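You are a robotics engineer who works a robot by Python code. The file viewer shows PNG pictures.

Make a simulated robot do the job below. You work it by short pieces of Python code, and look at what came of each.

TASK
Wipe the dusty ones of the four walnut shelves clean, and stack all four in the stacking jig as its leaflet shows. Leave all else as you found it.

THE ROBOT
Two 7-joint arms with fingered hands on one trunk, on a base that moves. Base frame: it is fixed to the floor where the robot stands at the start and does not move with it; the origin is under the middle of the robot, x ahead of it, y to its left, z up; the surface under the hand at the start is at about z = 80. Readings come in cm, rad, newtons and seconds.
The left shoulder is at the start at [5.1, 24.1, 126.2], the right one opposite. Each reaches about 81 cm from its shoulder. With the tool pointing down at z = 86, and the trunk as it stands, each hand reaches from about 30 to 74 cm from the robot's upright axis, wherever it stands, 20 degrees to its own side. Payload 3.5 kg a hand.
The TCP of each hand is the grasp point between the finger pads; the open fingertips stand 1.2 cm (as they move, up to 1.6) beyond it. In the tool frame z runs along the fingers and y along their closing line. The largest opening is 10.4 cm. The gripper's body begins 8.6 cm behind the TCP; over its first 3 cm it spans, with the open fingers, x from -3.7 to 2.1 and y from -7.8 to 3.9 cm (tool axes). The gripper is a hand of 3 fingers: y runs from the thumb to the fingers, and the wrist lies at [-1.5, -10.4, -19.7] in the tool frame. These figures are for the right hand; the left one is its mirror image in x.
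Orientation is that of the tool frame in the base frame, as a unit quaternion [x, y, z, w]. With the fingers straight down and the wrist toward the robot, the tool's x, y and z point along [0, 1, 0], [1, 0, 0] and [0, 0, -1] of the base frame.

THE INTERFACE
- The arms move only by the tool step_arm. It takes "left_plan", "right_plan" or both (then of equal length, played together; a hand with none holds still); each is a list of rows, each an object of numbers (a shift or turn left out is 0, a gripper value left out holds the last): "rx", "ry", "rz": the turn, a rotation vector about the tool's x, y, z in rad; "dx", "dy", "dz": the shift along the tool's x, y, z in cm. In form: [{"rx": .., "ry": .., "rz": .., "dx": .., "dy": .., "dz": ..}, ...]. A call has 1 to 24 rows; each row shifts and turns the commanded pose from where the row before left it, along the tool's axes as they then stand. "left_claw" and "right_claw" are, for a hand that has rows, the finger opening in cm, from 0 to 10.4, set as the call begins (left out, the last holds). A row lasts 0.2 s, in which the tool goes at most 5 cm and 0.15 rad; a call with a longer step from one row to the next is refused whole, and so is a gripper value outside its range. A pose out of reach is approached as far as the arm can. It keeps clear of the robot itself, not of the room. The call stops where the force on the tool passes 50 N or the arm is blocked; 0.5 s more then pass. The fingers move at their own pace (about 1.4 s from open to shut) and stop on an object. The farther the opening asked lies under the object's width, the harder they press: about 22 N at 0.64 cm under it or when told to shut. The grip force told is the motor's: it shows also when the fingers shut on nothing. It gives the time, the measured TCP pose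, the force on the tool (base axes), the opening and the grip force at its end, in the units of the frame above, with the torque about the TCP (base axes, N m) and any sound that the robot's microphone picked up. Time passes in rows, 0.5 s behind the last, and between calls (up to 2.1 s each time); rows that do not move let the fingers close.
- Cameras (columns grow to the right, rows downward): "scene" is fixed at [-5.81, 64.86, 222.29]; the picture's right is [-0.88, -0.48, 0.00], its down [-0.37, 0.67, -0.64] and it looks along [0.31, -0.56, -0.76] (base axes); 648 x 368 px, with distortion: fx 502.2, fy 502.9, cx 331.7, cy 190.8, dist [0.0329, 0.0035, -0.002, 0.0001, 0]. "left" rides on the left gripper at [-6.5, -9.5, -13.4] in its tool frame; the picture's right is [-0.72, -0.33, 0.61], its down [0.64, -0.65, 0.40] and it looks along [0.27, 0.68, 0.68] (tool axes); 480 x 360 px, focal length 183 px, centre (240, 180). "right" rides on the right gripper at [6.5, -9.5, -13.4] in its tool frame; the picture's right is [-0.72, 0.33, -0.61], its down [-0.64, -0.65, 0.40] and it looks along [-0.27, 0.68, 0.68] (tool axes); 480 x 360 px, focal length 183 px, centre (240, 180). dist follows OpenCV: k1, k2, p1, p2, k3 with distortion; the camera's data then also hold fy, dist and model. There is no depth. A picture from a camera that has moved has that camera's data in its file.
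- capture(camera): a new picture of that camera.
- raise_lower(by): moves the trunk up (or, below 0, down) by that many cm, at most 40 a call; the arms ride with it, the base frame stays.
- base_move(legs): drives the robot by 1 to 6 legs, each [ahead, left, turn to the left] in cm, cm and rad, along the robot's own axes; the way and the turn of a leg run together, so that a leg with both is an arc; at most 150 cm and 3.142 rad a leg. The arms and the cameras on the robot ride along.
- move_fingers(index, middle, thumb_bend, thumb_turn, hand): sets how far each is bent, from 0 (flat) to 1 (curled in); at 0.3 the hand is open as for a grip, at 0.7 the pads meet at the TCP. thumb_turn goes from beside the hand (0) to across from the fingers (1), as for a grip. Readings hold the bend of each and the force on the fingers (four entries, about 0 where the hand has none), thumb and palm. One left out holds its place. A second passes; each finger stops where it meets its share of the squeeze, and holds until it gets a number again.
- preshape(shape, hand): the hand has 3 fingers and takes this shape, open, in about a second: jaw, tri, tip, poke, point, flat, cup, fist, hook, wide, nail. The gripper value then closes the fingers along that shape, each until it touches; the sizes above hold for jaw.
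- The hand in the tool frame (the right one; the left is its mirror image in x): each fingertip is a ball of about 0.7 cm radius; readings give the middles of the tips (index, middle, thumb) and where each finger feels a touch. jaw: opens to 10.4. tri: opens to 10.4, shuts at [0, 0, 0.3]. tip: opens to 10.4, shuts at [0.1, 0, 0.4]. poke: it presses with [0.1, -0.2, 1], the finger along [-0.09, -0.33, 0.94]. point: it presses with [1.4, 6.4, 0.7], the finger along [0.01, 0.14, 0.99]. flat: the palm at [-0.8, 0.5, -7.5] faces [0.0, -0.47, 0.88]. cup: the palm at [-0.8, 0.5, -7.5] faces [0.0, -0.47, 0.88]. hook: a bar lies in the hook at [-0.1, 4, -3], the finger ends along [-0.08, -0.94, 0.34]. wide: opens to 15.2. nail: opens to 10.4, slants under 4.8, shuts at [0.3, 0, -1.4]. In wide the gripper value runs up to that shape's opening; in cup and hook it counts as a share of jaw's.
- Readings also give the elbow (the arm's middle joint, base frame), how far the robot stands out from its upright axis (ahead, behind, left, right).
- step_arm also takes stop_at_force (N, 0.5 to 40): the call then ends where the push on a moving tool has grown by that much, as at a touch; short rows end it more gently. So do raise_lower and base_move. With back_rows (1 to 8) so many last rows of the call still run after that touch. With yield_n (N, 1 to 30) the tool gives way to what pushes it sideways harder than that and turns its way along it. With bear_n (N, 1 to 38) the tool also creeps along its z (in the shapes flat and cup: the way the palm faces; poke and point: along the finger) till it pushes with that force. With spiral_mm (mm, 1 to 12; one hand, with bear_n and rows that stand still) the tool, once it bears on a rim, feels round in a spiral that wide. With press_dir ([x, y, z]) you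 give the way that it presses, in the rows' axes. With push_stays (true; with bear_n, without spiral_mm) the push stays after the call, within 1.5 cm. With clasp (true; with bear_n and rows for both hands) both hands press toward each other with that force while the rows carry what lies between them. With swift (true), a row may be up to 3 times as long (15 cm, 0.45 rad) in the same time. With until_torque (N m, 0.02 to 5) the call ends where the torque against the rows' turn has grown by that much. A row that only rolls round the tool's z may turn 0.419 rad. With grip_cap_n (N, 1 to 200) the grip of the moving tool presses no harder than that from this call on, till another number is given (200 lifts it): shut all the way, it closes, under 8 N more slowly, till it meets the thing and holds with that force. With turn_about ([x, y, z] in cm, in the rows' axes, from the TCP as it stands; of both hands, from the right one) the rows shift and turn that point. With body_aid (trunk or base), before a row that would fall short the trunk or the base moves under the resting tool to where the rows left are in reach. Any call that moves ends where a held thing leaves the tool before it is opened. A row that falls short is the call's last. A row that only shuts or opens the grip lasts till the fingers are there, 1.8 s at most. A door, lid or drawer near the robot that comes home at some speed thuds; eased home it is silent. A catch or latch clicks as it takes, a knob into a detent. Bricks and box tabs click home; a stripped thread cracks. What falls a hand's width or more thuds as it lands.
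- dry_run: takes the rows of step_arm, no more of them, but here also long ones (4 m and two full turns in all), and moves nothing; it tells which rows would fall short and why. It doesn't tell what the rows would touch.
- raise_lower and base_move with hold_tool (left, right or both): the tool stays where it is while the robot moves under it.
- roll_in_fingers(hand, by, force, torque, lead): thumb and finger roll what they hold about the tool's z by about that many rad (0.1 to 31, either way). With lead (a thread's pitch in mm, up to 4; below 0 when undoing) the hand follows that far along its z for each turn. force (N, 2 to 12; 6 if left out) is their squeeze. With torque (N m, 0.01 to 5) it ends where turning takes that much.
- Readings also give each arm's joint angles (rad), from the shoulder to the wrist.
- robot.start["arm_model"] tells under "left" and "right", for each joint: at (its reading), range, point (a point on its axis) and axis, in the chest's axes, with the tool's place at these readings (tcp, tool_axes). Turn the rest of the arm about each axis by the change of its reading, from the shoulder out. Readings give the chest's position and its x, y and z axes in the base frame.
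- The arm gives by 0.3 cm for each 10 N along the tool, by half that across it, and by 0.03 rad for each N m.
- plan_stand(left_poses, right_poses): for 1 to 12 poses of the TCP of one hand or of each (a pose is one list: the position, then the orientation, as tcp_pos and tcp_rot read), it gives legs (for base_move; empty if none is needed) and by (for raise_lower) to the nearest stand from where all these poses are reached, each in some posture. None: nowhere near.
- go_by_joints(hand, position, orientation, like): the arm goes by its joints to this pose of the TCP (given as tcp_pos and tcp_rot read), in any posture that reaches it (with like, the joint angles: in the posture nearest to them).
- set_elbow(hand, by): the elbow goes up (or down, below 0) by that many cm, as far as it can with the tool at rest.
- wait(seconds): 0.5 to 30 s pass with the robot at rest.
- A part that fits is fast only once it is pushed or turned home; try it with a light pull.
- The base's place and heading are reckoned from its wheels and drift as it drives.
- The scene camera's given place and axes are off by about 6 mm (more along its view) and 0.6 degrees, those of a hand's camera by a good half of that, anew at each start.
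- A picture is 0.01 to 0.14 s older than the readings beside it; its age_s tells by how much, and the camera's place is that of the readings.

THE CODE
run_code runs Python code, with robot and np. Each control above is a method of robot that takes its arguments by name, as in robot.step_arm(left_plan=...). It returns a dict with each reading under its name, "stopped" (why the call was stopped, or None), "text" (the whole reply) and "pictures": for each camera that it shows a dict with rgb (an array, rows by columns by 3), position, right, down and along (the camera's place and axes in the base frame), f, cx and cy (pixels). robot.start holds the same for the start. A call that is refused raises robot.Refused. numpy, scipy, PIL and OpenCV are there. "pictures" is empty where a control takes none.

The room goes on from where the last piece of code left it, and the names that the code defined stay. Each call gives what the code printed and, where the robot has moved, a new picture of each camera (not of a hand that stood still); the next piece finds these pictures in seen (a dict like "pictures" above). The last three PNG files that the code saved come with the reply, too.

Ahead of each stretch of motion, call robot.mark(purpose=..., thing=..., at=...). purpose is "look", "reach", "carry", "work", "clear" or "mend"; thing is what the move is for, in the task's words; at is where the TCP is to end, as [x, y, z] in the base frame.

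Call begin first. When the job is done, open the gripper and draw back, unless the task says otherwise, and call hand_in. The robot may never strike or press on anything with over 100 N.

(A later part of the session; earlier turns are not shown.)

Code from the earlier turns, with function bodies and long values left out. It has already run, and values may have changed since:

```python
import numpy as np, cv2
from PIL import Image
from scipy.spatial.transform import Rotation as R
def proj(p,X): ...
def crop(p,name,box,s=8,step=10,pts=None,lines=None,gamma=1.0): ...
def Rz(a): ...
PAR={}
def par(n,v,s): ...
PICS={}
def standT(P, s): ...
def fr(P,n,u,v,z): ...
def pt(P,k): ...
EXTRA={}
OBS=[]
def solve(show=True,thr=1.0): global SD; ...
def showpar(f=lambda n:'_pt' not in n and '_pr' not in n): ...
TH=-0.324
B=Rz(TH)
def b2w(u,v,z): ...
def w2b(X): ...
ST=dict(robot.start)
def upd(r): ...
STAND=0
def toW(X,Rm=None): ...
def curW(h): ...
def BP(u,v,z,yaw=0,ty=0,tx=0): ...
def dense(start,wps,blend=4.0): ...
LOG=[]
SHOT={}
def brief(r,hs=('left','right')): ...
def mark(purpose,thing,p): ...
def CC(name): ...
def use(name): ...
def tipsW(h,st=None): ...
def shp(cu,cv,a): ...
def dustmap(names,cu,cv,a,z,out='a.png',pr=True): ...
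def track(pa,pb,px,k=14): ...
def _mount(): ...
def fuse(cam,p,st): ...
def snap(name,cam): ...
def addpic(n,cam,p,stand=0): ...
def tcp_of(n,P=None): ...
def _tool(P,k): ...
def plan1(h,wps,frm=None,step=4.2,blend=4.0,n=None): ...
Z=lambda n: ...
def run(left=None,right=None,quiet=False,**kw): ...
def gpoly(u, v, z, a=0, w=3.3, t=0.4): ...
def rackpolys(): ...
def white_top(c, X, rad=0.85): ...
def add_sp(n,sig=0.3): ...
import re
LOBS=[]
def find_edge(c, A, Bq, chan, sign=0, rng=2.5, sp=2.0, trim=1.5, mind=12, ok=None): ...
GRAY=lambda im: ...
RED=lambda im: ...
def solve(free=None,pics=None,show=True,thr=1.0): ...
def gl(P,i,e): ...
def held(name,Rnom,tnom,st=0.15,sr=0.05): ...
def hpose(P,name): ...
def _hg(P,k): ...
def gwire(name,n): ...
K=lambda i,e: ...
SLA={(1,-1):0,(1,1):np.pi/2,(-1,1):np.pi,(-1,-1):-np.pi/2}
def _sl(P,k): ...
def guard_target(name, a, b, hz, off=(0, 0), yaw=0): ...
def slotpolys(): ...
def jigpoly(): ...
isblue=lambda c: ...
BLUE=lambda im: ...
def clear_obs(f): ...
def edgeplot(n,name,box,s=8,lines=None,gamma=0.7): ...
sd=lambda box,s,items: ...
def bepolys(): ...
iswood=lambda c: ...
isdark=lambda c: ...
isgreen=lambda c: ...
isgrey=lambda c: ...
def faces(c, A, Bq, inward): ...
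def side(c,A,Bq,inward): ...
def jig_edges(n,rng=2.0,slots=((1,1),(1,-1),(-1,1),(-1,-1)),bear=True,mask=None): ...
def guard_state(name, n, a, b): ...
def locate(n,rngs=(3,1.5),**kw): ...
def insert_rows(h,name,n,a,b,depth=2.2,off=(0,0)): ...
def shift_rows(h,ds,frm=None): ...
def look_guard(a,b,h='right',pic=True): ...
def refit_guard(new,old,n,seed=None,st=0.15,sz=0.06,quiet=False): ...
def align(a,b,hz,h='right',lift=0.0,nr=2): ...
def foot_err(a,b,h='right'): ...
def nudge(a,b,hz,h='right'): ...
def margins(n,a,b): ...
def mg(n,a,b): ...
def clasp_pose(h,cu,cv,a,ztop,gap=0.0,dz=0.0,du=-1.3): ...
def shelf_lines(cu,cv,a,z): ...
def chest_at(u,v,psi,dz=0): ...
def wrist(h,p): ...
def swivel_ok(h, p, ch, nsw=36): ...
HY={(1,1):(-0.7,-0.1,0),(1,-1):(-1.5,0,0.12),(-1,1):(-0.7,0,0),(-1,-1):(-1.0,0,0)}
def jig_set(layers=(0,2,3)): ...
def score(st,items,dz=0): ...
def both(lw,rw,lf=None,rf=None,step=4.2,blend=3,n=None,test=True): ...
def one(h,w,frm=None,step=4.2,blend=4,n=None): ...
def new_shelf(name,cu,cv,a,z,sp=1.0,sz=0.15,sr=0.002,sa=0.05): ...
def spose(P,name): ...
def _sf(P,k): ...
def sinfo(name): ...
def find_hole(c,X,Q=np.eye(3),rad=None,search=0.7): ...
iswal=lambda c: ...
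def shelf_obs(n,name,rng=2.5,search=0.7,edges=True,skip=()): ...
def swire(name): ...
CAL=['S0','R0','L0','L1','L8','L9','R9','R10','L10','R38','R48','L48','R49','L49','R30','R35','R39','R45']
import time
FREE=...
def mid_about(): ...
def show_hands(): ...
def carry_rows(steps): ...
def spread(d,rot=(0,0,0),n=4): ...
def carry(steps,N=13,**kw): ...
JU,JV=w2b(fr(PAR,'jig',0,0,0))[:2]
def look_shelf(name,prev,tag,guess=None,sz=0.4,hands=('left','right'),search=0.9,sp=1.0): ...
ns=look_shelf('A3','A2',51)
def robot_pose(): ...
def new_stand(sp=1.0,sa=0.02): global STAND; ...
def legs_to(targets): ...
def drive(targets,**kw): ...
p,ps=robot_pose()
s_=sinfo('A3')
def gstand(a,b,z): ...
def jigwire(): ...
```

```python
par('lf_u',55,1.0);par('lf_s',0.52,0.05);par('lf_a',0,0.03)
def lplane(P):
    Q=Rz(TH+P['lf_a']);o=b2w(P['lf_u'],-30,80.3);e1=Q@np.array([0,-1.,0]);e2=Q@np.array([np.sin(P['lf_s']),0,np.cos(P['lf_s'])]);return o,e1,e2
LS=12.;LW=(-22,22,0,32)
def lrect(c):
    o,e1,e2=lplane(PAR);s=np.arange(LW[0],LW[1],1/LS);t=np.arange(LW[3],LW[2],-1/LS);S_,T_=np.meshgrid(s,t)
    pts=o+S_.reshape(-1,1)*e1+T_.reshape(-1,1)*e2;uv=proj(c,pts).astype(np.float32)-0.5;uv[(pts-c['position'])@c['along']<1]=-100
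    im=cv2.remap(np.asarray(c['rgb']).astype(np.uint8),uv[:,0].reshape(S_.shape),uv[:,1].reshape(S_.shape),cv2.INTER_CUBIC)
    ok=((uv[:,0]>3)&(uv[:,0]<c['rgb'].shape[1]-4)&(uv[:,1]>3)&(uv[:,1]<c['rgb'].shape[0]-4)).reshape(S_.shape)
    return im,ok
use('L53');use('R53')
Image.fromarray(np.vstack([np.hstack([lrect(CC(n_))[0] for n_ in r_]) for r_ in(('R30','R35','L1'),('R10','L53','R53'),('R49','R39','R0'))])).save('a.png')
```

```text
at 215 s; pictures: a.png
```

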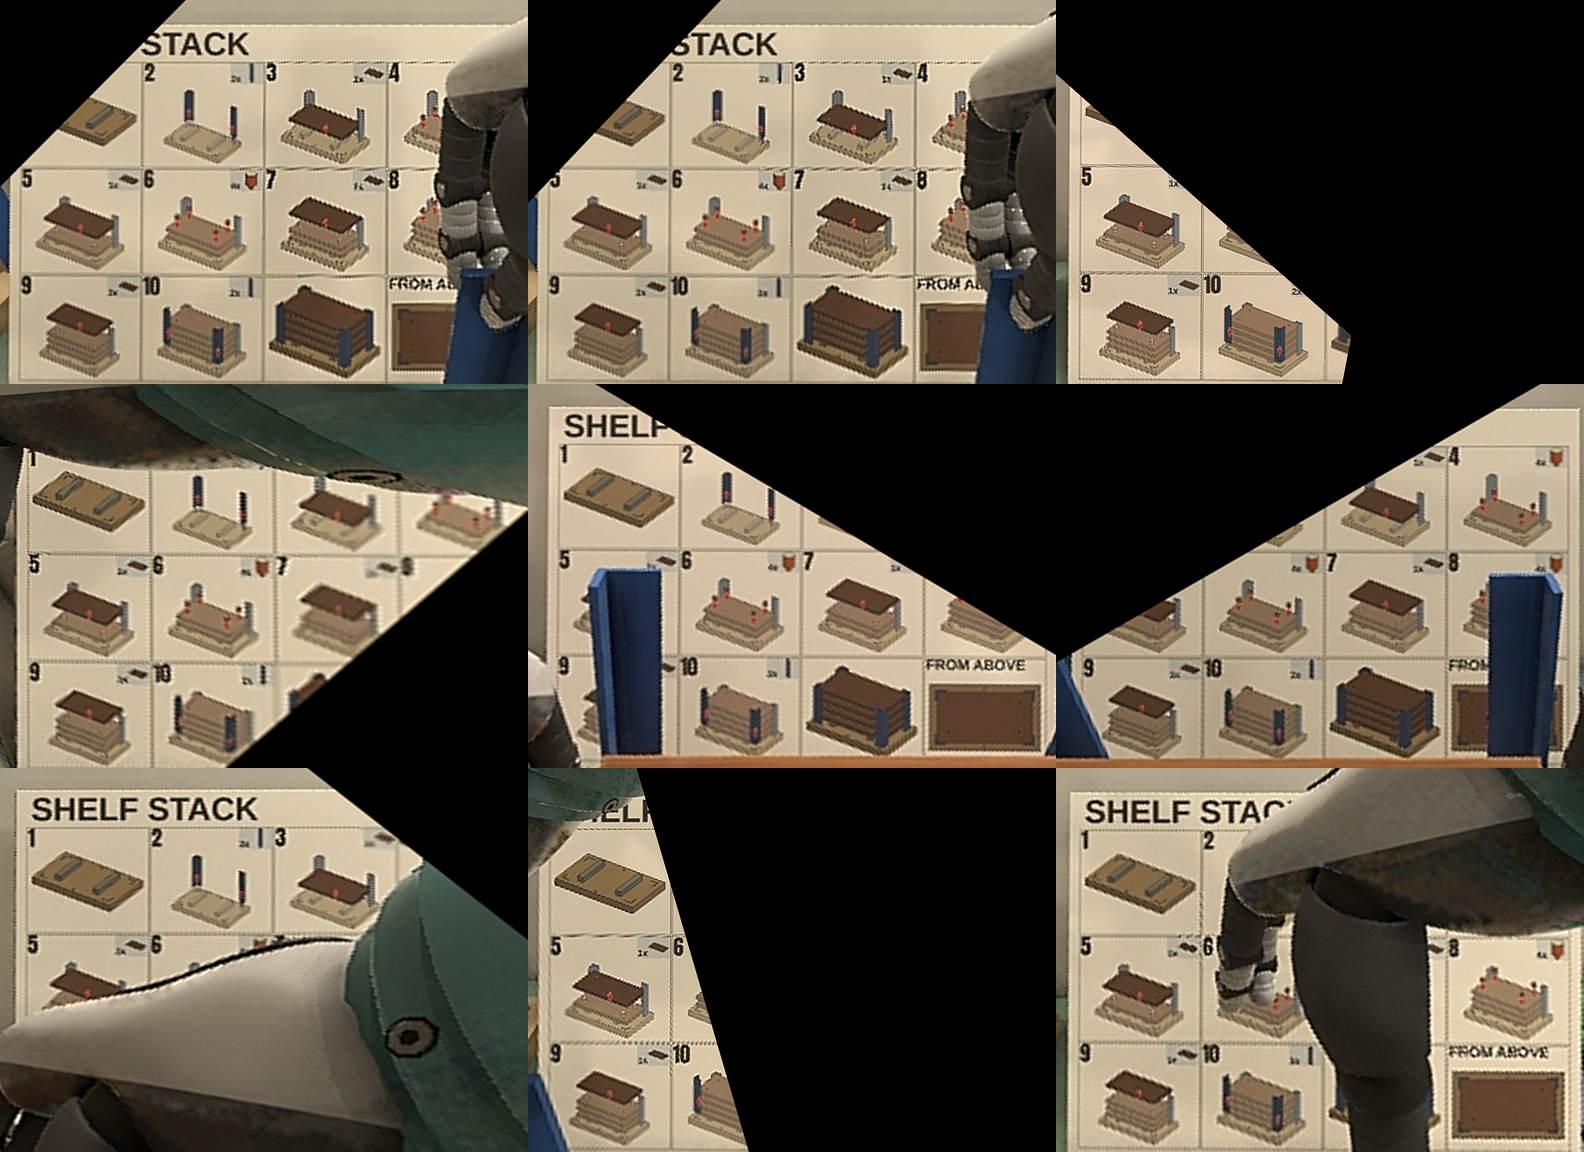

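```python
LT={};HP=18
def _g(im): return cv2.GaussianBlur(cv2.cvtColor(im,cv2.COLOR_RGB2GRAY).astype(np.float32),(0,0),1.3)
def mk_marks(n,pxs):
    g_=_g(lrect(CC(n))[0])
    for x,y in pxs:
        i=len(LT);LT[i]=g_[y-HP:y+HP+1,x-HP:x+HP+1].copy();par(f'lm{i}_s',LW[0]+x/LS,0.5);par(f'lm{i}_t',LW[3]-y/LS,0.5)
def _lm(P,k): o,e1,e2=lplane(P);return o+P[f'lm{k[1]}_s']*e1+P[f'lm{k[1]}_t']*e2
EXTRA['lm']=_lm
mk_marks('R30',[(152,76),(272,76),(390,76),(32,180),(149,180),(271,180),(390,180),(32,286),(151,286),(402,285),(175,45),(228,45),(203,140),(326,132),(80,235),(204,240),(326,232),(80,338),(203,336),(326,335),(190,108),(122,287),(300,305),(360,350)])
mk_marks('R49',[(70,112),(115,118),(55,42),(105,42)]);mk_marks('R0',[(450,240),(412,322),(488,345),(490,182),(465,283)]);mk_marks('R53',[(440,125),(490,76)])
def leaf_obs(n,search=14,thr=0.86):
    clear_obs(lambda o:o[0]==n and o[1][0]=='lm')
    c=CC(n);im,ok=lrect(c);g_=_g(im);g_=cv2.copyMakeBorder(g_,50,50,50,50,cv2.BORDER_CONSTANT,value=0);ok=np.pad(ok,50);o,e1,e2=lplane(PAR);cnt=0
    for i,T_ in LT.items():
        x=int(round((PAR[f'lm{i}_s']-LW[0])*LS))+50;y=int(round((LW[3]-PAR[f'lm{i}_t'])*LS))+50;k=HP+search
        if not ok[y-HP:y+HP+1,x-HP:x+HP+1].all(): continue
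        m=cv2.matchTemplate(g_[y-k:y+k+1,x-k:x+k+1],T_,cv2.TM_CCOEFF_NORMED);j,l=np.unravel_index(m.argmax(),m.shape)
        if m[j,l]<thr or j in(0,2*search) or l in(0,2*search): continue
        sub=lambda a,b,c_:0.5*(a-c_)/(a-2*b+c_)
        X=o+(LW[0]+(x-50+l-search+sub(*m[j,l-1:l+2]))/LS)*e1+(LW[3]-(y-50+j-search+sub(*m[j-1:j+2,l]))/LS)*e2
        OBS.append((n,('lm',i),proj(c,X)[0],0.3));cnt+=1
    return cnt
LP=['R0','R9','L1','L8','L9','R10','R38','R30','R35','R39','R45','R48','R49','L53','R53']
for it_ in range(2):
    print([leaf_obs(n_) for n_ in LP]);solve('lf_|lm|st1_[xya]$|L53|R53',LP)
CAL+=['L53','R53']
t=time.time();solve(FREE+'|lf_|lm|st1_[xya]$|L53|R53',CAL);print(time.time()-t)
showpar(lambda n:re.match('(left|right|jig|lf|st1|sl)_',n))
```

```text
[20, 20, 6, 2, 2, 17, 9, 23, 22, 7, 6, 4, 12, 19, 16]
rms 0.227 433
   L1 ('tool', 'L1', (0, -5.95, 0.2)) [-0.3 -1.1]
   R0 ('be', 1, -1, -1, 1) [-0.2  1.1]
   R10 ('tool', 'R10', (0.6, 1.6, 0.37)) [-0.1  1.4]
   R38 ('lm', 20) [ 1.8 -0.8]
   R49 ('lm', 1) [-1.3 -0.1]
   R49 ('lm', 11) [-1.3  0.1]
   R49 ('lm', 12) [-1.  -0.3]
   R49 ('lm', 13) [-1.6 -0.2]
   R49 ('lm', 20) [-1.2  0.2]
[20, 20, 6, 2, 2, 14, 13, 22, 22, 7, 7, 4, 12, 18, 16]
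rms 0.233 433
   L1 ('tool', 'L1', (0, -5.95, 0.2)) [-0.3 -1.1]
   R0 ('be', 1, -1, -1, 1) [-0.2  1.1]
   R10 ('tool', 'R10', (0.6, 1.6, 0.37)) [-0.1  1.4]
   R38 ('lm', 20) [ 2.1 -0.9]
   R49 ('lm', 1) [-1.3 -0. ]
   R49 ('lm', 11) [-1.2  0.1]
   R49 ('lm', 13) [-1.3 -0. ]
   R49 ('lm', 20) [-1.1  0.2]
rms 0.189 527
   L1 ('tool', 'L1', (0, -5.95, 0.2)) [-0.7 -1.3]
   L10 ('sp', 1, 0) [-0.9  1. ]
   R0 ('tool', 'R0', (0, -5.95, 0.2)) [ 0.7 -1.3]
   R0 ('be', 1, -1, -1, 1) [-0.3  1.1]
   R38 ('lm', 20) [ 2.2 -1.2]
20.82510256767273
Traceback (most recent call last):
  File "code82", line 29, in <module>
    showpar(lambda n:re.match('(left|right|jig|lf|st1|sl)_',n))
    ~~~~~~~^^^^^^^^^^^^^^^^^^^^^^^^^^^^^^^^^^^^^^^^^^^^^^^^^^^^
  File "code5", line 86, in showpar
    print('; '.join(f'{n}={PAR[n]:.3f}±{SD[n]:.3f}' for n in PAR if f(n)))
          ~~~~~~~~~^^^^^^^^^^^^^^^^^^^^^^^^^^^^^^^^^^^^^^^^^^^^^^^^^^^^^^
  File "code5", line 86, in <genexpr>
    print('; '.join(f'{n}={PAR[n]:.3f}±{SD[n]:.3f}' for n in PAR if f(n)))
                                        ~~^^^
KeyError: 'st1_cx'
at 215 s; pictures: none, as the robot has not moved
```

```python
def showpar(f=lambda n:'_pt' not in n and '_pr' not in n):
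    print('; '.join(f'{n}={PAR[n]:.3f}±{SD.get(n,0):.3f}' for n in PAR if f(n)))
showpar(lambda n:re.match('(left|right|jig|lf|st1|sl)_',n))
for a in(-1,1):
    for b in(-1,1): par(f'gs{a}{b}_x',0,0.05);par(f'gs{a}{b}_y',0,0.05);par(f'gs{a}{b}_a',0,0.02)
par('gs_h',15.85,0.2)
def _gs(P,k):
    a,b,i,f=k[1:5];Q=Rz(P['jig_a']+SLA[(a,b)]);m=(P['sl_w']-P['g_t'])/2;n_=f'gs{a}{b}';c0=np.array([-1.1,1.1,0])
    return _sl(P,('sl',a,b,0))+Q@(np.array([-m+P[n_+'_x'],m+P[n_+'_y'],f*P['gs_h']])+c0+Rz(P[n_+'_a'])@(gl(P,i%6,0)-c0))
EXTRA['gs']=_gs
def gs_obs(n,a,b,rng=2.5):
    clear_obs(lambda o:o[0]==n and o[1][:3]==('gs',a,b));c=CC(n);K=lambda i,f:('gs',a,b,i,f);cnt=0
    o=np.array(c['position'])[:2];cen=pt(PAR,K(3,0))[:2]-o
    an=[np.arctan2(cen[0]*d[1]-cen[1]*d[0],cen@d) for d in [pt(PAR,K(i,0))[:2]-o for i in range(6)]]
    for i in(int(np.argmin(an)),int(np.argmax(an))):
        A,Bq=pt(PAR,K(i,0.1)),pt(PAR,K(i,1));inw=np.mean([pt(PAR,K(j,0.1)) for j in(0,1,5)],0)-A;s=side(c,A,Bq,inw)
        go_=lambda c:c[0]>95 and not isblue(c)
        e=find_edge(c,A,Bq,RED,-s,rng,3,2,25,(lambda c0,c1:go_(c0) and isblue(c1)) if s>0 else (lambda c0,c1:isblue(c0) and go_(c1)))
        if len(e)>=3: LOBS.append((n,K(i,0.1),K(i,1),e,0.35));cnt+=len(e)
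    return cnt
def gswire(ks=((1,1),(1,-1))): return [[pt(PAR,('gs',a,b,i,1)) for i in range(7)] for a,b in ks]+[[pt(PAR,('gs',a,b,i,f)) for f in(0,1)] for a,b in ks for i in(1,2,4,5)]
JU,JV=w2b(fr(PAR,'jig',0,0,0))[:2];JA=PAR['jig_a']-TH;JZ=PAR['jig_z']
def shelf_in_hands(prev,nl,nr):
    # guess: the shelf rode with the hands
    X,Q=spose(PAR,prev[0]);out=[]
    for a,b in((prev[1],nl),(prev[2],nr)):
        X0,R0_=tcp_of(a);X1,R1=tcp_of(b);D=R1@R0_.T;out.append((X1+D@(X-X0),D@Q))
    X=(out[0][0]+out[1][0])/2;Q=R.from_matrix([o[1] for o in out]).mean().as_matrix();return X,Q
def set_shelf(name,X,Q):
    a=np.arctan2(Q[1,0],Q[0,0]);b=w2b(X);new_shelf(name,b[0],b[1],a-TH,b[2],0.6,0.4,0.04);r_=R.from_matrix(Rz(-a)@Q).as_rotvec()
    par(name+'_rx',r_[0],0.02);par(name+'_ry',r_[1],0.04)
def fit_at_jig(name,prev,nl,nr,stand=False,guards=False):
    for n_ in(nl,nr):
        if n_ not in PICS: use(n_)
    fre=f'{nl}_|{nr}_'+(f'|st{STAND}_[xya]$' if stand else '')
    for s_ in(14,6):
        k=[leaf_obs(n_,s_) for n_ in(nl,nr)];solve(fre,[nl,nr],show=False)
    set_shelf(name,*shelf_in_hands(prev,nl,nr))
    for s_ in(0.8,0.3):
        k2=[len(shelf_obs(n_,name,3,s_,edges=False)) for n_ in(nl,nr)];k3=[gs_obs(n_,1,b) for n_ in(nl,nr) for b in(1,-1)]
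        solve(fre+f'|{name}_'+('|gs1' if guards else ''),[nl,nr],show=s_<0.5)
    X,Q=spose(PAR,name);s=sinfo(name);print(k,k2,k3,'shelf',np.round(s,3),'tilt',round(PAR[name+'_rx'],3),round(PAR[name+'_ry'],3))
    for b in(1,-1):
        Qj=Rz(PAR['jig_a']);cn=pt(PAR,('sf',name,'t',1,b));i_side,i_back=((2,4) if b==1 else (4,2))
        print(' corner',b,'side gap',round(b*(Qj.T@(pt(PAR,('gs',1,b,i_side,0))-cn))[1],2),'to leg end',round((Qj.T@(pt(PAR,('gs',1,b,i_side,0))-cn))[0],2),'to back',round((Qj.T@(pt(PAR,('gs',1,b,i_back,0))-cn))[0],2))
fit_at_jig('A4',('A3','L51','R51'),'L53','R53',True,True);showpar(lambda n:n.startswith('gs1'))
edgeplot('R53','a.png',(200,60,330,190),8,lines=gswire()+swire('A4'));edgeplot('L53','b.png',(150,60,280,190),8,lines=gswire()+swire('A4'))
```

```text
left_t0=0.114±0.049; left_r0=-0.000±0.002; left_t1=0.067±0.052; left_r1=0.003±0.001; left_t2=0.238±0.071; left_r2=0.001±0.001; right_t0=-0.164±0.040; right_r0=0.001±0.001; right_t1=0.053±0.040; right_r1=-0.002±0.001; right_t2=-0.455±0.064; right_r2=-0.007±0.001; jig_x=27.575±0.056; jig_y=-41.999±0.046; jig_a=-0.329±0.001; jig_z=82.519±0.060; sl_u=8.736±0.013; sl_v=15.747±0.022; sl_w=0.536±0.004; sl_l=3.447±0.007; st1_cx=-17.780±0.000; st1_cy=-43.540±0.000; st1_x=-0.074±0.094; st1_y=0.385±0.218; st1_a=0.001±0.003; lf_u=54.419±0.084; lf_s=0.523±0.002; lf_a=-0.008±0.002
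rms 0.18 48
   L53 (('gs', 1, -1, 5, 0.1), ('gs', 1, -1, 5, 1)) [0.4 1. ]
[18, 16] [3, 3] [46, 12, 23, 37] shelf [ 34.25 -30.89   0.    90.16] tilt 0.0 -0.071
 corner 1 side gap 0.1 to leg end 2.74 to back 5.61
 corner -1 side gap 0.46 to leg end 2.6 to back 5.43
gs1-1_x=0.007±0.035; gs1-1_y=0.029±0.029; gs1-1_a=0.023±0.012; gs11_x=-0.035±0.029; gs11_y=-0.010±0.035; gs11_a=-0.011±0.011
at 215 s; pictures: a.png, b.png
```

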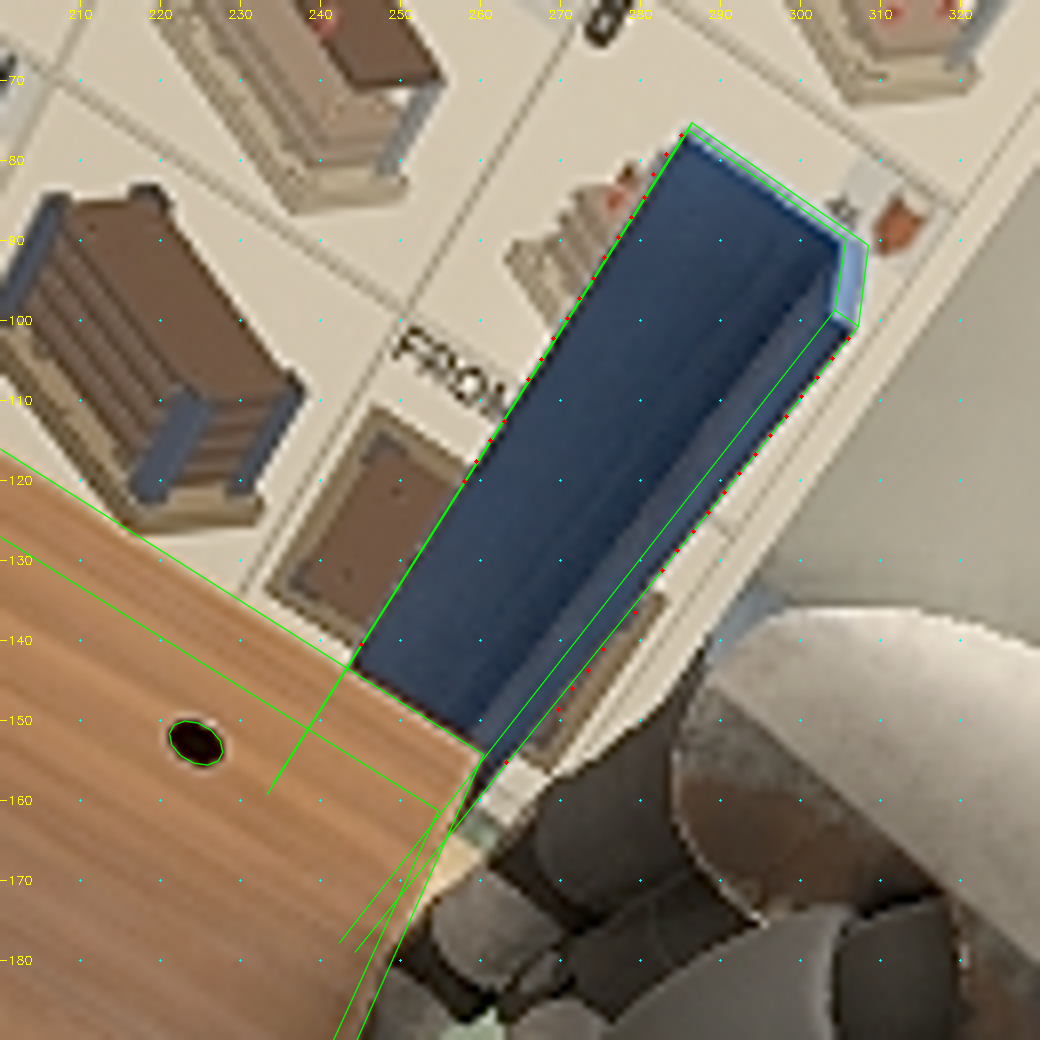

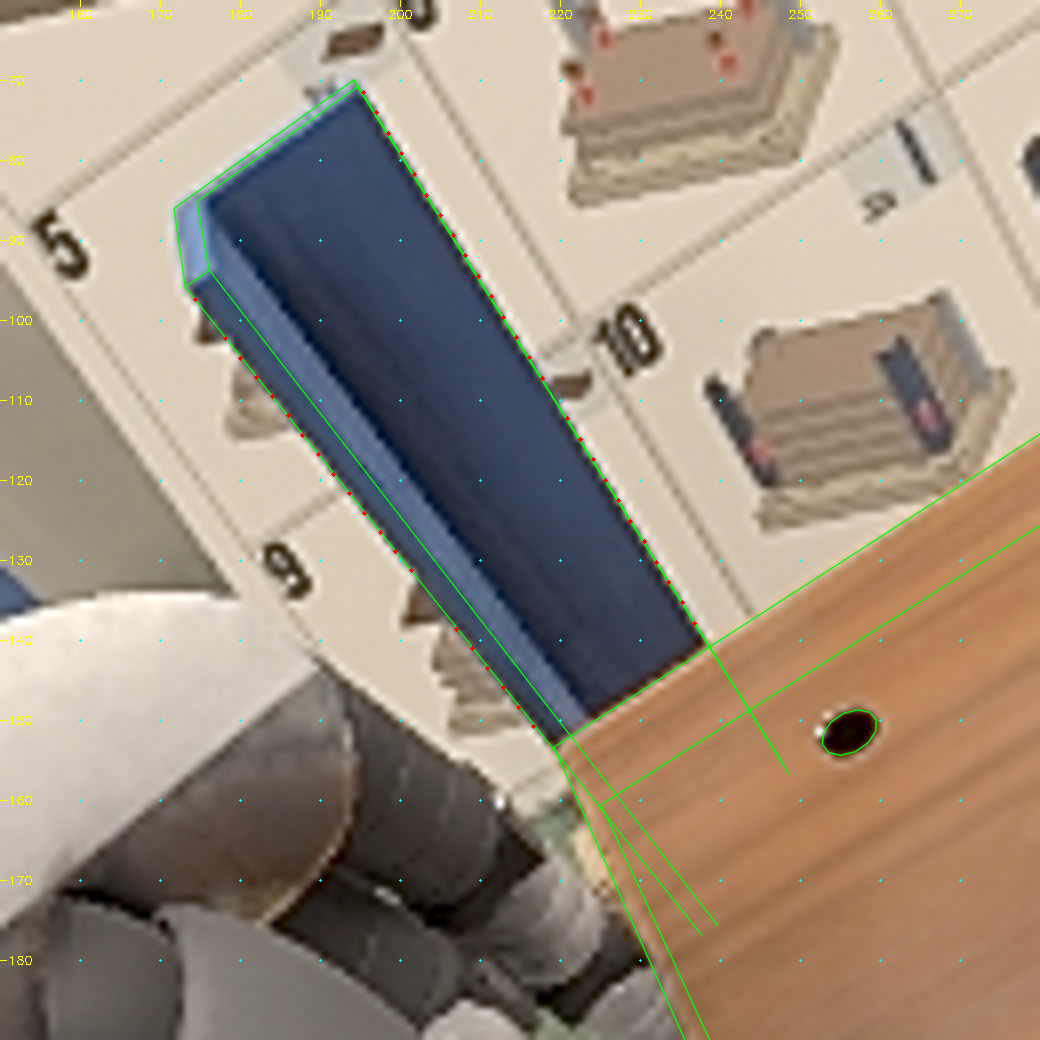

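```python
BEZ=JZ+PAR['be_h'];ZT=[BEZ+1.6+i*3.82 for i in range(4)];print(JU,JV,JA,ZT)
def shelf_steps(name,cu,cv,z,n=5,a=None):
    X,Q=spose(PAR,name);Qt=Rz(TH+(JA if a is None else a));D=Qt@Q.T;mid=(curW('left')[0]+curW('right')[0])/2
    d=b2w(cu,cv,z)+D@(mid-X)-mid;return spread(w2b(d),w2b(R.from_matrix(D).as_rotvec()),n)
st_=shelf_steps('A4',JU-3.3,JV-0.02,ZT[0]+0.5,6);print(np.sum([s[:3] for s in st_],0),np.sum([s[3] for s in st_],0))
carry(st_)
snap('L54','left');snap('R54','right');fit_at_jig('A5',('A4','L53','R53'),'L54','R54')
```

```text
39.51063809997732 -31.034741355706807 -0.004554728491786619 [np.float64(85.99318778257363), np.float64(89.81318778257362), np.float64(93.63318778257363), np.float64(97.45318778257362)]
[ 1.97698694 -0.16170839 -3.55931242] [-0.00000926  0.07106586 -0.00491705]
left uvz [ 34.63 -15.8   86.87] yaw 0.012 F [-0.1 12.3 -3. ] T [0.08, 0.02, 0.14] open 6.58 gf 0.3 elbow [  2.   3. 113.] q [ 0.95  0.9  -1.33  1.86  0.82 -0.81  0.84]
right uvz [ 34.58 -46.24  86.93] yaw -0.015 F [  0.5 -12.6  -2.4] T [-0.08, 0.03, -0.12] open 6.97 gf 0.4 elbow [ 17. -78.  99.] q [ 0.18  0.49 -0.78  2.26 -0.07 -1.57  1.32]
  > left joints allow a turn about the tool's z of: [0.349, -2.618]
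  > right joints allow a turn about the tool's z of: [0.698, -1.396]
   left [[0.31, 4.13, 0.37], [0.86, -0.42, -4.89], [0.51, -3.99, 0.21]] [8.1, 0.2, 0.1, 0.0, 4.7, 0.1] [[-0.11, 4.11, 0.49], None, [0.06, -3.99, 0.38]]
   right [[-0.22, 4.24, 0.36], [-0.93, -0.38, -4.82], [-0.52, -4.09, 0.23]] [7.9, 0.0, 0.1, 0.1, 4.7, 0.0] [[0.1, 4.17, 0.53], None, [0.04, -4.14, 0.42]]
rms 0.221 30
[9, 8] [3, 3] [74, 9, 14, 61] shelf [ 36.19  -31.07   -0.004  86.55 ] tilt 0.004 -0.001
 corner 1 side gap 0.31 to leg end 0.72 to back 3.59
 corner -1 side gap 0.26 to leg end 0.7 to back 3.54
at 216 s; pictures: scene, right, left
```

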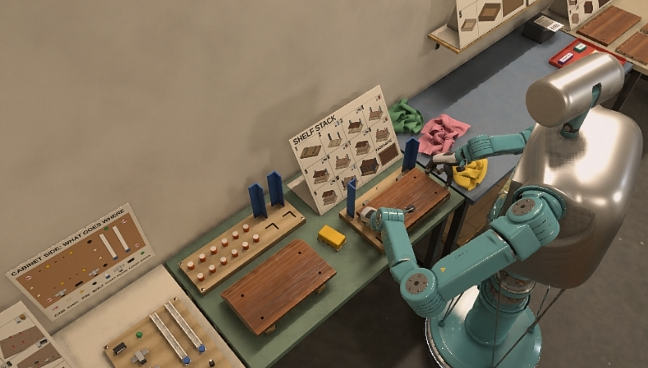

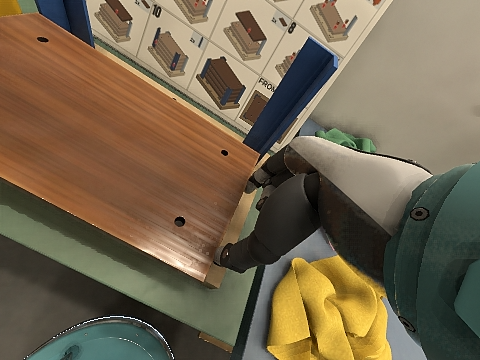

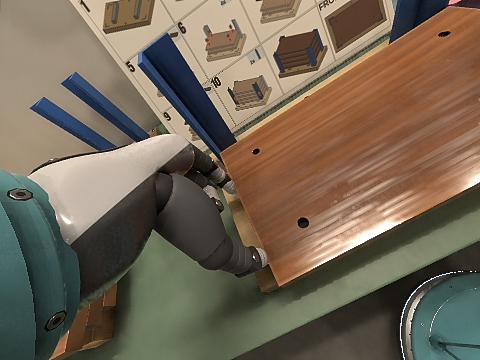

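```python
carry(spread((3.33,0.02,-0.2),n=5))
snap('L55','left');snap('R55','right');fit_at_jig('A6',('A5','L54','R54'),'L55','R55')
```

```text
left uvz [ 37.94 -15.93  86.57] yaw 0.012 F [-0.1 12.6 -2.4] T [0.09, -0.01, 0.15] open 6.6 gf 0.3 elbow [  5.   3. 113.] q [ 0.99  0.81 -1.33  1.72  0.88 -0.81  0.77]
right uvz [ 37.91 -46.33  86.6 ] yaw -0.016 F [ -0.1 -13.2  -2.9] T [-0.05, 0.08, -0.13] open 6.97 gf 0.4 elbow [ 19. -78.  99.] q [ 0.23  0.49 -0.73  2.18  0.01 -1.52  1.28]
  > left joints allow a turn about the tool's z of: [1.745, -2.618]
  > right joints allow a turn about the tool's z of: [0.698, -4.538]
   left [[0.31, 4.13, 0.37], [0.86, -0.42, -4.89], [0.51, -3.99, 0.21]] [8.3, 0.0, 0.0, 0.0, 4.6, 0.0] [[-0.16, 4.05, 0.52], None, [-0.02, -4.1, 0.38]]
   right [[-0.22, 4.24, 0.36], [-0.93, -0.38, -4.82], [-0.52, -4.09, 0.23]] [8.2, 0.0, 0.0, 0.0, 4.7, 0.1] [[0.12, 4.21, 0.52], None, [0.01, -4.06, 0.45]]
rms 0.196 27
[8, 8] [3, 3] [63, 0, 8, 56] shelf [ 39.53  -31.07   -0.003  86.28 ] tilt 0.003 -0.006
 corner 1 side gap 0.29 to leg end -2.61 to back 0.26
 corner -1 side gap 0.28 to leg end -2.65 to back 0.18
at 218 s; pictures: scene, right, left
```

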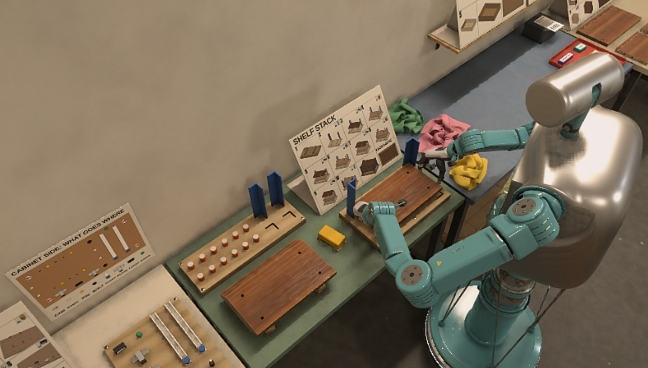

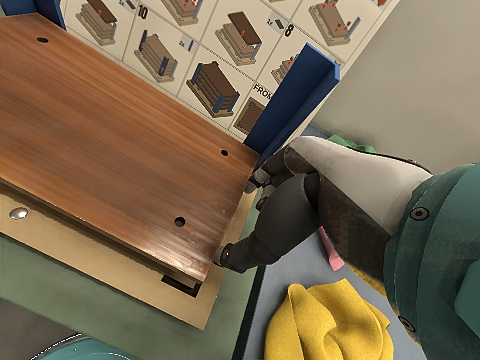

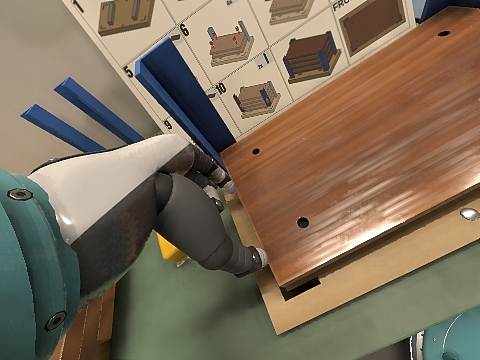

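```python
carry([(0.03,0.02,-0.15),(0,0,-0.15),(0,0,-0.1),(0,0,0),(0,0,0)])
def spacer_set():
    o=[]
    for (a,b),(yw,ty,tx) in HY.items():
        for z in(ZT[0]+1.7,ZT[2]+5): o.append(('left',f'ho{a}{b}',BP(JU+a*4.8,JV+b*11,z,yw,ty,tx)))
    for u,v,yw in[(66.1,35.9,0.5),(60.5,35.9,0.5),(66.1,14.5,0.15)]: o.append(('left','sp',BP(u,v,84.2,yw)))
    return o
it=spacer_set();res=[]
for u in (0,2):
    for v in np.arange(-30,0,2):
        for ps in np.radians(np.arange(-50,6,5)):
            s_=score((u,v,ps),it)
            if s_[0]>1.5:
                ch=chest_at(u,v,ps);res.append((min((round(swivel_ok(h,p,ch,24)[0],2),nm) for h,nm,p in it),round(s_[0],1),s_[1],u,v,round(np.degrees(ps))))
res.sort(key=lambda x:-x[0][0])
for x in res[:14]: print(x)
```

```text
left uvz [ 38.1  -15.98  86.27] yaw 0.005 F [-1.2 12.8  0.8] T [0.04, -0.01, 0.2] open 6.55 gf 0.9 elbow [  5.   3. 112.] q [ 0.99  0.8  -1.33  1.7   0.89 -0.8   0.75]
right uvz [ 37.99 -46.31  86.28] yaw -0.015 F [  0.2 -14.3   2.4] T [-0.04, 0.0, -0.16] open 6.96 gf 0.4 elbow [ 19. -77.  99.] q [ 0.23  0.49 -0.73  2.17  0.   -1.51  1.28]
  > left joints allow a turn about the tool's z of: [0.349, -2.618]
  > right joints allow a turn about the tool's z of: [0.698, -1.396]
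   left [[0.31, 4.13, 0.37], [0.86, -0.42, -4.89], [0.51, -4.07, 0.14]] [9.0, 0.0, 0.1, 0.1, 4.0, 0.0] [[-0.07, 4.08, 0.53], None, [-0.14, -4.16, 0.45]]
   right [[-0.25, 4.13, 0.47], [-0.93, -0.38, -4.82], [-0.52, -4.09, 0.23]] [8.9, 0.0, 0.0, 0.0, 5.4, 0.0] [[0.09, 4.14, 0.54], None, [0.0, -4.12, 0.41]]
((np.float64(0.15), 'ho1-1'), np.float64(1.6), 'ho1-1', 0, np.int64(-2), -40)
((np.float64(0.15), 'ho-11'), np.float64(1.9), 'ho1-1', 2, np.int64(-6), -30)
((np.float64(0.15), 'ho-11'), np.float64(2.2), 'ho1-1', 2, np.int64(-4), -35)
((np.float64(0.15), 'ho-11'), np.float64(2.5), 'ho1-1', 2, np.int64(-2), -40)
((np.float64(0.12), 'ho-11'), np.float64(2.1), 'ho1-1', 0, np.int64(-10), -25)
((np.float64(0.11), 'ho-11'), np.float64(2.5), 'ho1-1', 0, np.int64(-8), -30)
((np.float64(0.1), 'ho-11'), np.float64(2.8), 'ho-11', 0, np.int64(-6), -35)
((np.float64(0.1), 'ho-11'), np.float64(2.6), 'ho-11', 0, np.int64(-4), -40)
((np.float64(0.09), 'ho1-1'), np.float64(1.8), 'ho1-1', 0, np.int64(-12), -20)
((np.float64(0.09), 'ho-11'), np.float64(2.5), 'ho-11', 0, np.int64(-2), -45)
((np.float64(0.09), 'ho-11'), np.float64(2.4), 'ho-11', 2, np.int64(-12), -20)
((np.float64(0.08), 'ho-11'), np.float64(2.2), 'ho-11', 2, np.int64(-10), -25)
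((np.float64(0.08), 'ho-11'), np.float64(2.1), 'ho-11', 2, np.int64(-8), -30)
((np.float64(0.08), 'ho1-1'), np.float64(1.6), 'ho1-1', 2, np.int64(-8), -25)
at 219 s; pictures: scene
```

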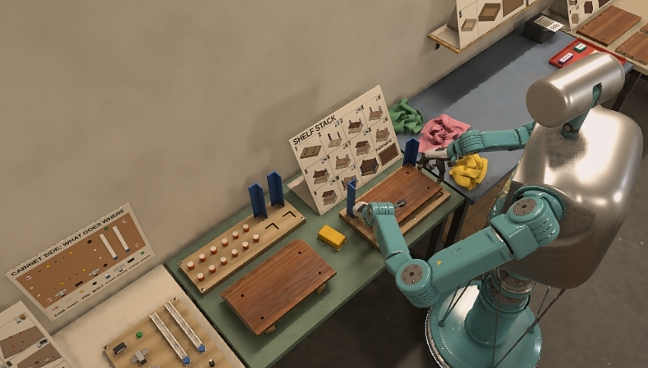

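```python
def hand_spheres(h,o):
    k=o/2;sp=[]
    for x0,x1 in((0.6,1.15),(-1.0,-1.55)):
        sp+=[(x0,0.7+k,0.4,0.75),(x0+(x1-x0)*0.25,1.35+0.95*k,-1.3,0.95),(x0+(x1-x0)*0.45,1.85+0.78*k,-2.5,0.95),(x0+(x1-x0)*0.6,2.3+0.6*k,-3.7,1.05),(x0+(x1-x0)*0.8,2.7+0.3*k,-5.7,1.05),(x1,2.9,-7.8,1.25)]
    sp+=[(0.4,1.5,-9.5,1.8),(-1.1,1.5,-9.5,1.8),(0,-1,-11,2.2),(-1.0,-1,-11,2.0),(-1.3,-3,-12.5,2.5),(0,-0.75-k,0.3,0.8),(0,-1.6-0.9*k,-1.7,1.1),(0,-2.6-0.65*k,-3.8,1.3),(0.3,-3.2-0.35*k,-6.3,2.0),(0,-3,-9,2.2),(-1.5,-6.2,-14.2,3.9),(-1.5,-10.4,-19.7,5),(6.7,-10.2,-14.1,2.6)]
    sp=np.array(sp)
    if h=='left': sp[:,0]*=-1
    return sp
BOX={}
def gboxes(name,poly,z0,z1):
    b=np.array([w2b(p) for p in poly])
    for j,idx in enumerate(([0,1,2],[0,4,5])): BOX[f'{name}{j}']=(np.r_[b[idx,:2].min(0),z0],np.r_[b[idx,:2].max(0),z1])
for b in(1,-1): gboxes(f'guard1{b}',gstand(1,b,0),JZ,JZ+15.9)
for b in(0,1): gboxes(f'rack{b}',gpoly(*w2b(pt(PAR,('g',1,b,0,0,1)))),82.4,98.5)
BOX['pile']=(np.array([31.6,5,80]),np.array([51.4,35.2,87.5]));BOX['wall']=(np.array([75.3,-200,0]),np.array([90,200,200]));BOX['sponge']=(np.array([40,-8.5,80]),np.array([50,-1.5,83.5]))
BOX['board']=(np.array([56,-3.5,80]),np.array([70.6,39,82.4]))
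def clearance(h,poses,o,extra=(),skip=()):
    sp=np.vstack([hand_spheres(h,o)]+[np.array(e,float)[None] for e in extra]);best=(99,)
    for i,(X,Rm) in enumerate(poses):
        c=(X+sp[:,:3]@Rm.T)@B
        for nm,(lo,hi) in BOX.items():
            if nm.startswith(tuple(skip)) and skip: continue
            d=np.linalg.norm(np.maximum(np.maximum(lo-c,c-hi),0),axis=1)-sp[:,3];j=d.argmin()
            if d[j]<best[0]: best=(round(d[j],2),nm,i,int(j))
        o_,e1,e2=lplane(PAR);cw=c@B.T-o_;q=np.c_[np.clip(cw@e1,-21.3,21.7),np.clip(cw@e2,0,30.3)]
        d=np.linalg.norm(cw-q[:,:1]*e1-q[:,1:]*e2,axis=1)-sp[:,3];j=d.argmin()
        if d[j]<best[0]: best=(round(d[j],2),'leaflet',i,int(j))
    return best
def path_poses(start,w,blend=4,n=40):
    f,Ln=dense(start,w,blend);return [f(t) for t in np.linspace(0,Ln,n)]
for b in(1,-1):
    print('hole',b,[(yw,clearance('left',[BP(JU+4.8,JV+b*11,ZT[0]+1.75,yw)],3)[0]) for yw in np.arange(-2.2,0.5,0.15).round(2)])
for ty,tx in((-0.12,0),(0,0.12),(-0.12,0.12)):
    for b in(1,-1): print((ty,tx),b,max((clearance('left',[BP(JU+4.8,JV+b*11,ZT[0]+1.75,yw,ty,tx)],3),yw) for yw in np.arange(-1.9,0.3,0.05).round(2)))
Xl,Rl=curW('left');Xr,Rr_=curW('right');p,ps=robot_pose()
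def rel(x,y,z,yaw=0,ty=0): p,ps=robot_pose();q=p+Rz(ps)[:2,:2]@[x,y];return BP(q[0],q[1],z,ps+yaw,ty)
lw=[(Xl+B@[-0.3,2.0,0.2],Rl),(Xl+B@[-1.5,2.5,6],Rl),BP(36,-13,103.5,0.2)];rw=[(Xr+B@[-0.3,-2.0,0.2],Rr_),(Xr+B@[-1.5,-4,6],Rr_),rel(38,-34,103,-0.3,0.1)]
print(clearance('left',path_poses((Xl,Rl),lw,1)[2:],7),clearance('right',path_poses((Xr,Rr_),rw,1)[2:],7))
a,b=both(lw[1:],rw[1:],lw[0],rw[0],blend=2.5,test=False)
a=plan1('left',lw[:1],n=2)+a;b=plan1('right',rw[:1],n=2)+b
print(robot.dry_run(left_plan=a,right_plan=b)['text'])
```

```text
hole 1 [(np.float64(-2.2), np.float64(-0.93)), (np.float64(-2.05), np.float64(-1.19)), (np.float64(-1.9), np.float64(-1.37)), (np.float64(-1.75), np.float64(-1.4)), (np.float64(-1.6), np.float64(-1.02)), (np.float64(-1.45), np.float64(-0.58)), (np.float64(-1.3), np.float64(-0.4)), (np.float64(-1.15), np.float64(-0.32)), (np.float64(-1.0), np.float64(-0.1)), (np.float64(-0.85), np.float64(0.21)), (np.float64(-0.7), np.float64(0.42)), (np.float64(-0.55), np.float64(0.25)), (np.float64(-0.4), np.float64(-0.18)), (np.float64(-0.25), np.float64(-0.6)), (np.float64(-0.1), np.float64(-0.76)), (np.float64(0.05), np.float64(-0.66)), (np.float64(0.2), np.float64(-0.4)), (np.float64(0.35), np.float64(-0.08)), (np.float64(0.5), np.float64(-0.37))]
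hole -1 [(np.float64(-2.2), np.float64(0.16)), (np.float64(-2.05), np.float64(-0.14)), (np.float64(-1.9), np.float64(-0.19)), (np.float64(-1.75), np.float64(-0.13)), (np.float64(-1.6), np.float64(0.02)), (np.float64(-1.45), np.float64(0.24)), (np.float64(-1.3), np.float64(-0.11)), (np.float64(-1.15), np.float64(-0.44)), (np.float64(-1.0), np.float64(-0.71)), (np.float64(-0.85), np.float64(-0.83)), (np.float64(-0.7), np.float64(-0.66)), (np.float64(-0.55), np.float64(-0.17)), (np.float64(-0.4), np.float64(-0.22)), (np.float64(-0.25), np.float64(-0.51)), (np.float64(-0.1), np.float64(-0.69)), (np.float64(0.05), np.float64(-0.63)), (np.float64(0.2), np.float64(-0.32)), (np.float64(0.35), np.float64(0.11)), (np.float64(0.5), np.float64(0.57))]
(-0.12, 0) 1 ((np.float64(-0.19), 'guard111', 0, 5), np.float64(0.25))
(-0.12, 0) -1 ((np.float64(0.7), 'guard1-10', 0, 1), np.float64(0.25))
(0, 0.12) 1 ((np.float64(0.69), 'guard110', 0, 16), np.float64(-0.8))
(0, 0.12) -1 ((np.float64(0.01), 'guard1-10', 0, 5), np.float64(0.25))
(-0.12, 0.12) 1 ((np.float64(-0.31), 'guard110', 0, 16), np.float64(-0.75))
(-0.12, 0.12) -1 ((np.float64(0.65), 'guard1-10', 0, 1), np.float64(0.25))
(np.float64(1.28), 'guard110', 0, 1) (np.float64(1.42), 'guard1-11', 0, 1)
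every row is in reach
left fingertips at the last pose, as now bent (base frame): [[34.0, -24.9, 103.2], [29.6, -23.6, 108.5], [25.9, -23.6, 103.4]]
right fingertips at the last pose, as now bent (base frame): [[24.4, -78.5, 102.4], [19.7, -78.4, 107.5], [16.5, -76.4, 102.6]]
at 219 s; pictures: scene
```

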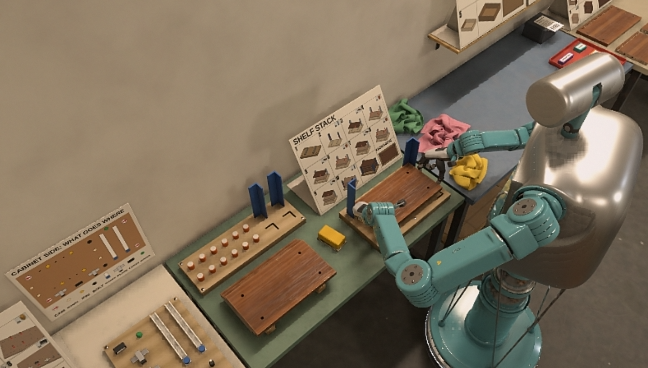

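```python
mark('clear','first shelf',lw[-1])
run(a,b)
snap('L56','left');snap('R56','right');snap('S56','scene')
for b_ in(1,-1):
    for ty,tx in((0.1,0),(0,-0.1),(0.1,-0.1),(0.15,-0.1),(0.15,0),(0,-0.15)):
        print(b_,(ty,tx),max((clearance('left',[BP(JU+4.8,JV+b_*11,ZT[0]+1.75,yw,ty,tx)],3),float(yw)) for yw in np.arange(-1.7,-0.1,0.05).round(2)))
dustmap(['S56'],39.7,20.0,-0.005,87.45,pr=False)
```

```text
left uvz [ 36.23 -13.56  98.15] yaw 0.097 F [-0.5  0.5  1. ] T [0.03, -0.02, -0.03] open 6.68 gf 0.0 elbow [  3.   5. 117.] q [ 1.15  0.95 -1.23  2.03  0.89 -1.13  0.92]
right uvz [ 40.16 -58.37  97.8 ] yaw 0.014 F [-0.   0.4  0.6] T [0.03, 0.0, 0.01] open 7.07 gf 0.1 elbow [ 21. -87. 106.] q [ 0.19  0.87 -0.32  2.51  0.46 -1.65  1.19]
  > right hand out of reach, approached as far as the arm can: row 7 (row 7: joint 4 at its end (1 is at the shoulder); short by 1.0 cm and 0.017 rad)
  > left joints allow a turn about the tool's z of: [3.316, -2.269]
  > right joints allow a turn about the tool's z of: [0.349, -4.363]
1 (0.1, 0) ((np.float64(1.44), 'guard111', 0, 13), -0.75)
1 (0, -0.1) ((np.float64(0.57), 'guard110', 0, 15), -0.75)
1 (0.1, -0.1) ((np.float64(1.52), 'guard110', 0, 16), -0.8)
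1 (0.15, -0.1) ((np.float64(1.86), 'guard110', 0, 16), -0.85)
1 (0.15, 0) ((np.float64(1.81), 'guard110', 0, 16), -0.85)
1 (0, -0.15) ((np.float64(0.55), 'guard110', 0, 15), -0.75)
-1 (0.1, 0) ((np.float64(0.34), 'guard1-11', 0, 3), -1.35)
-1 (0, -0.1) ((np.float64(0.47), 'guard1-11', 0, 9), -1.55)
-1 (0.1, -0.1) ((np.float64(0.68), 'guard1-11', 0, 3), -1.35)
-1 (0.15, -0.1) ((np.float64(0.66), 'guard1-11', 0, 9), -1.35)
-1 (0.15, 0) ((np.float64(0.3), 'guard1-11', 0, 9), -1.35)
-1 (0, -0.15) ((np.float64(0.6), 'guard1-11', 0, 9), -1.6)
at 221 s; pictures: scene, right, left, a.png
```

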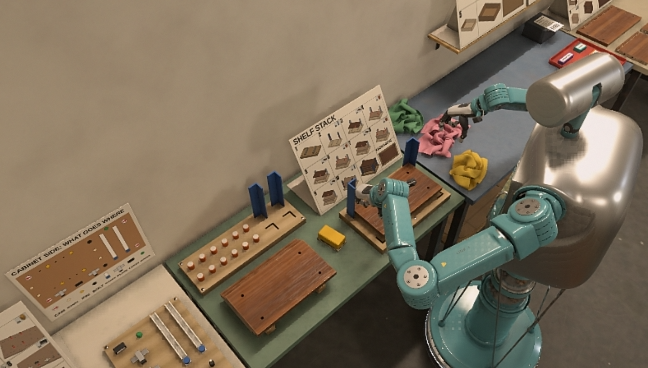

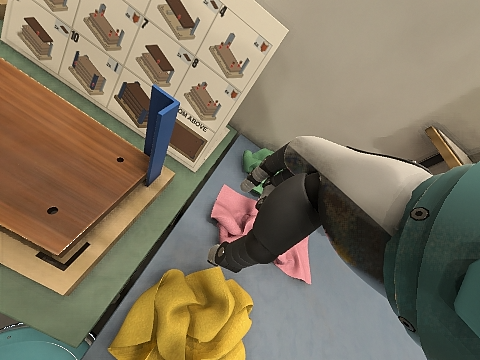

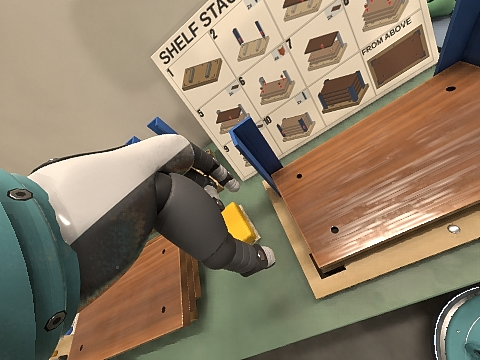

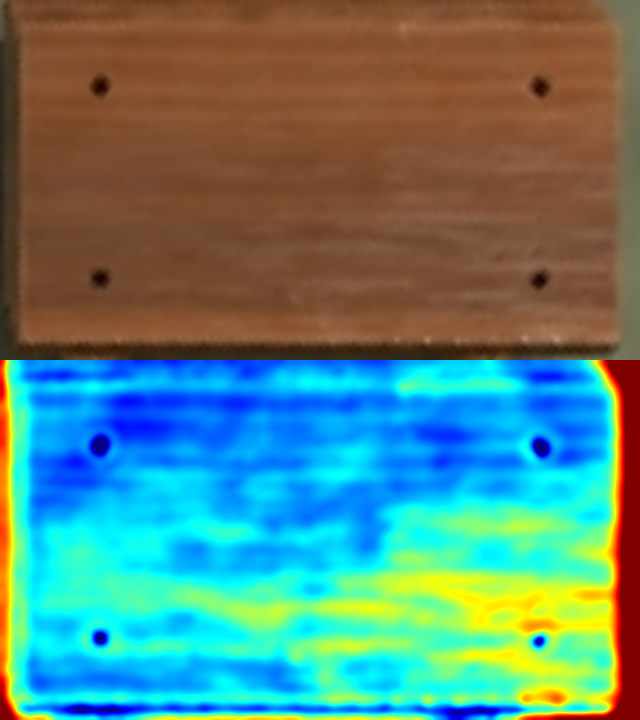

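```python
def chest_now(): return toW(np.array(ST['chest position']),np.array(ST['chest axes']).T)
def reach_range(h,poses,ch=None):
    ch=ch or chest_now();s=1 if h=='left' else -1;d=[np.linalg.norm(wrist(h,p)-(ch[0]+ch[1]@[2,s*24.05,0])) for p in poses];return round(min(d),1),round(max(d),1)
def one(h,w,frm=None,step=4.2,blend=4,n=None,o=None,extra=(),skip=(),dmin=24.0):
    a=plan1(h,w,frm,step,blend,n);ps=path_poses(frm or curW(h),w,blend);rr=reach_range(h,ps[3:])
    cl=clearance(h,ps[1:],ST[h+'_opening'] if o is None else o,extra,skip);print(h,len(a),'rows; reach',rr,'clear',cl)
    if rr[0]<dmin or rr[1]>57.9 or cl[0]<0.15: raise RuntimeError('path')
    t=robot.dry_run(**{h+'_plan':a if len(a)<=24 else plan1(h,w,frm,step,blend,24)})['text']
    if not t.startswith('every row'): raise RuntimeError(t)
    return a
HY={(1,1):(-0.75,0.1,0),(1,-1):(-1.35,0.1,-0.1),(-1,1):(-0.7,0,0),(-1,-1):(-1.0,0,0)}
def best_stand(layer,sps,HY=HY):
    it=[('left',f'ho{a}{b}',BP(JU+a*4.8,JV+b*11,ZT[layer]+z,*o)) for (a,b),o in HY.items() for z in(1.7,5.5)]+[('left','sp',BP(*w2b(pt(PAR,('sp',)+k))[:2],84.2,0.1 if k[1]>3 else 0.4)) for k in sps];res=[]
    for u in (0,2):
        for v in np.arange(-30,4,2):
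            for ps in np.radians(np.arange(-50,6,5)):
                s_=score((u,v,ps),it)
                if s_[0]>1.5:
                    ch=chest_at(u,v,ps);res.append((min((round(float(swivel_ok(h,p,ch,24)[0]),2),nm) for h,nm,p in it),round(float(s_[0]),1),s_[1],u,int(v),round(np.degrees(ps))))
    res.sort(key=lambda x:-x[0][0])
    for x in res[:10]: print(x)
best_stand(0,[(0,5),(1,5),(0,4),(1,4)])
```

```text
code71:20: RuntimeWarning: invalid value encountered in arccos
  q2=np.arcsin(s*ua[1]);q6=np.arccos(fa@fl)
((0.29, 'ho-1-1'), 4.4, 'ho1-1', 0, 2, -45)
((0.28, 'ho-11'), 5.8, 'ho1-1', 0, -2, -40)
((0.27, 'ho-11'), 6.1, 'ho1-1', 0, 0, -45)
((0.27, 'ho-11'), 6.4, 'ho1-1', 0, 2, -50)
((0.27, 'ho-1-1'), 5.2, 'ho1-1', 2, 2, -45)
((0.26, 'ho-1-1'), 5.5, 'ho1-1', 0, -4, -35)
((0.26, 'ho-11'), 6.6, 'ho1-1', 2, -2, -40)
((0.26, 'ho-11'), 6.7, 'ho-11', 2, 0, -45)
((0.26, 'ho-11'), 6.6, 'ho-11', 2, 2, -50)
((0.24, 'ho-1-1'), 4.1, 'ho1-1', 0, 0, -40)
at 221 s; pictures: none, as the robot has not moved
```

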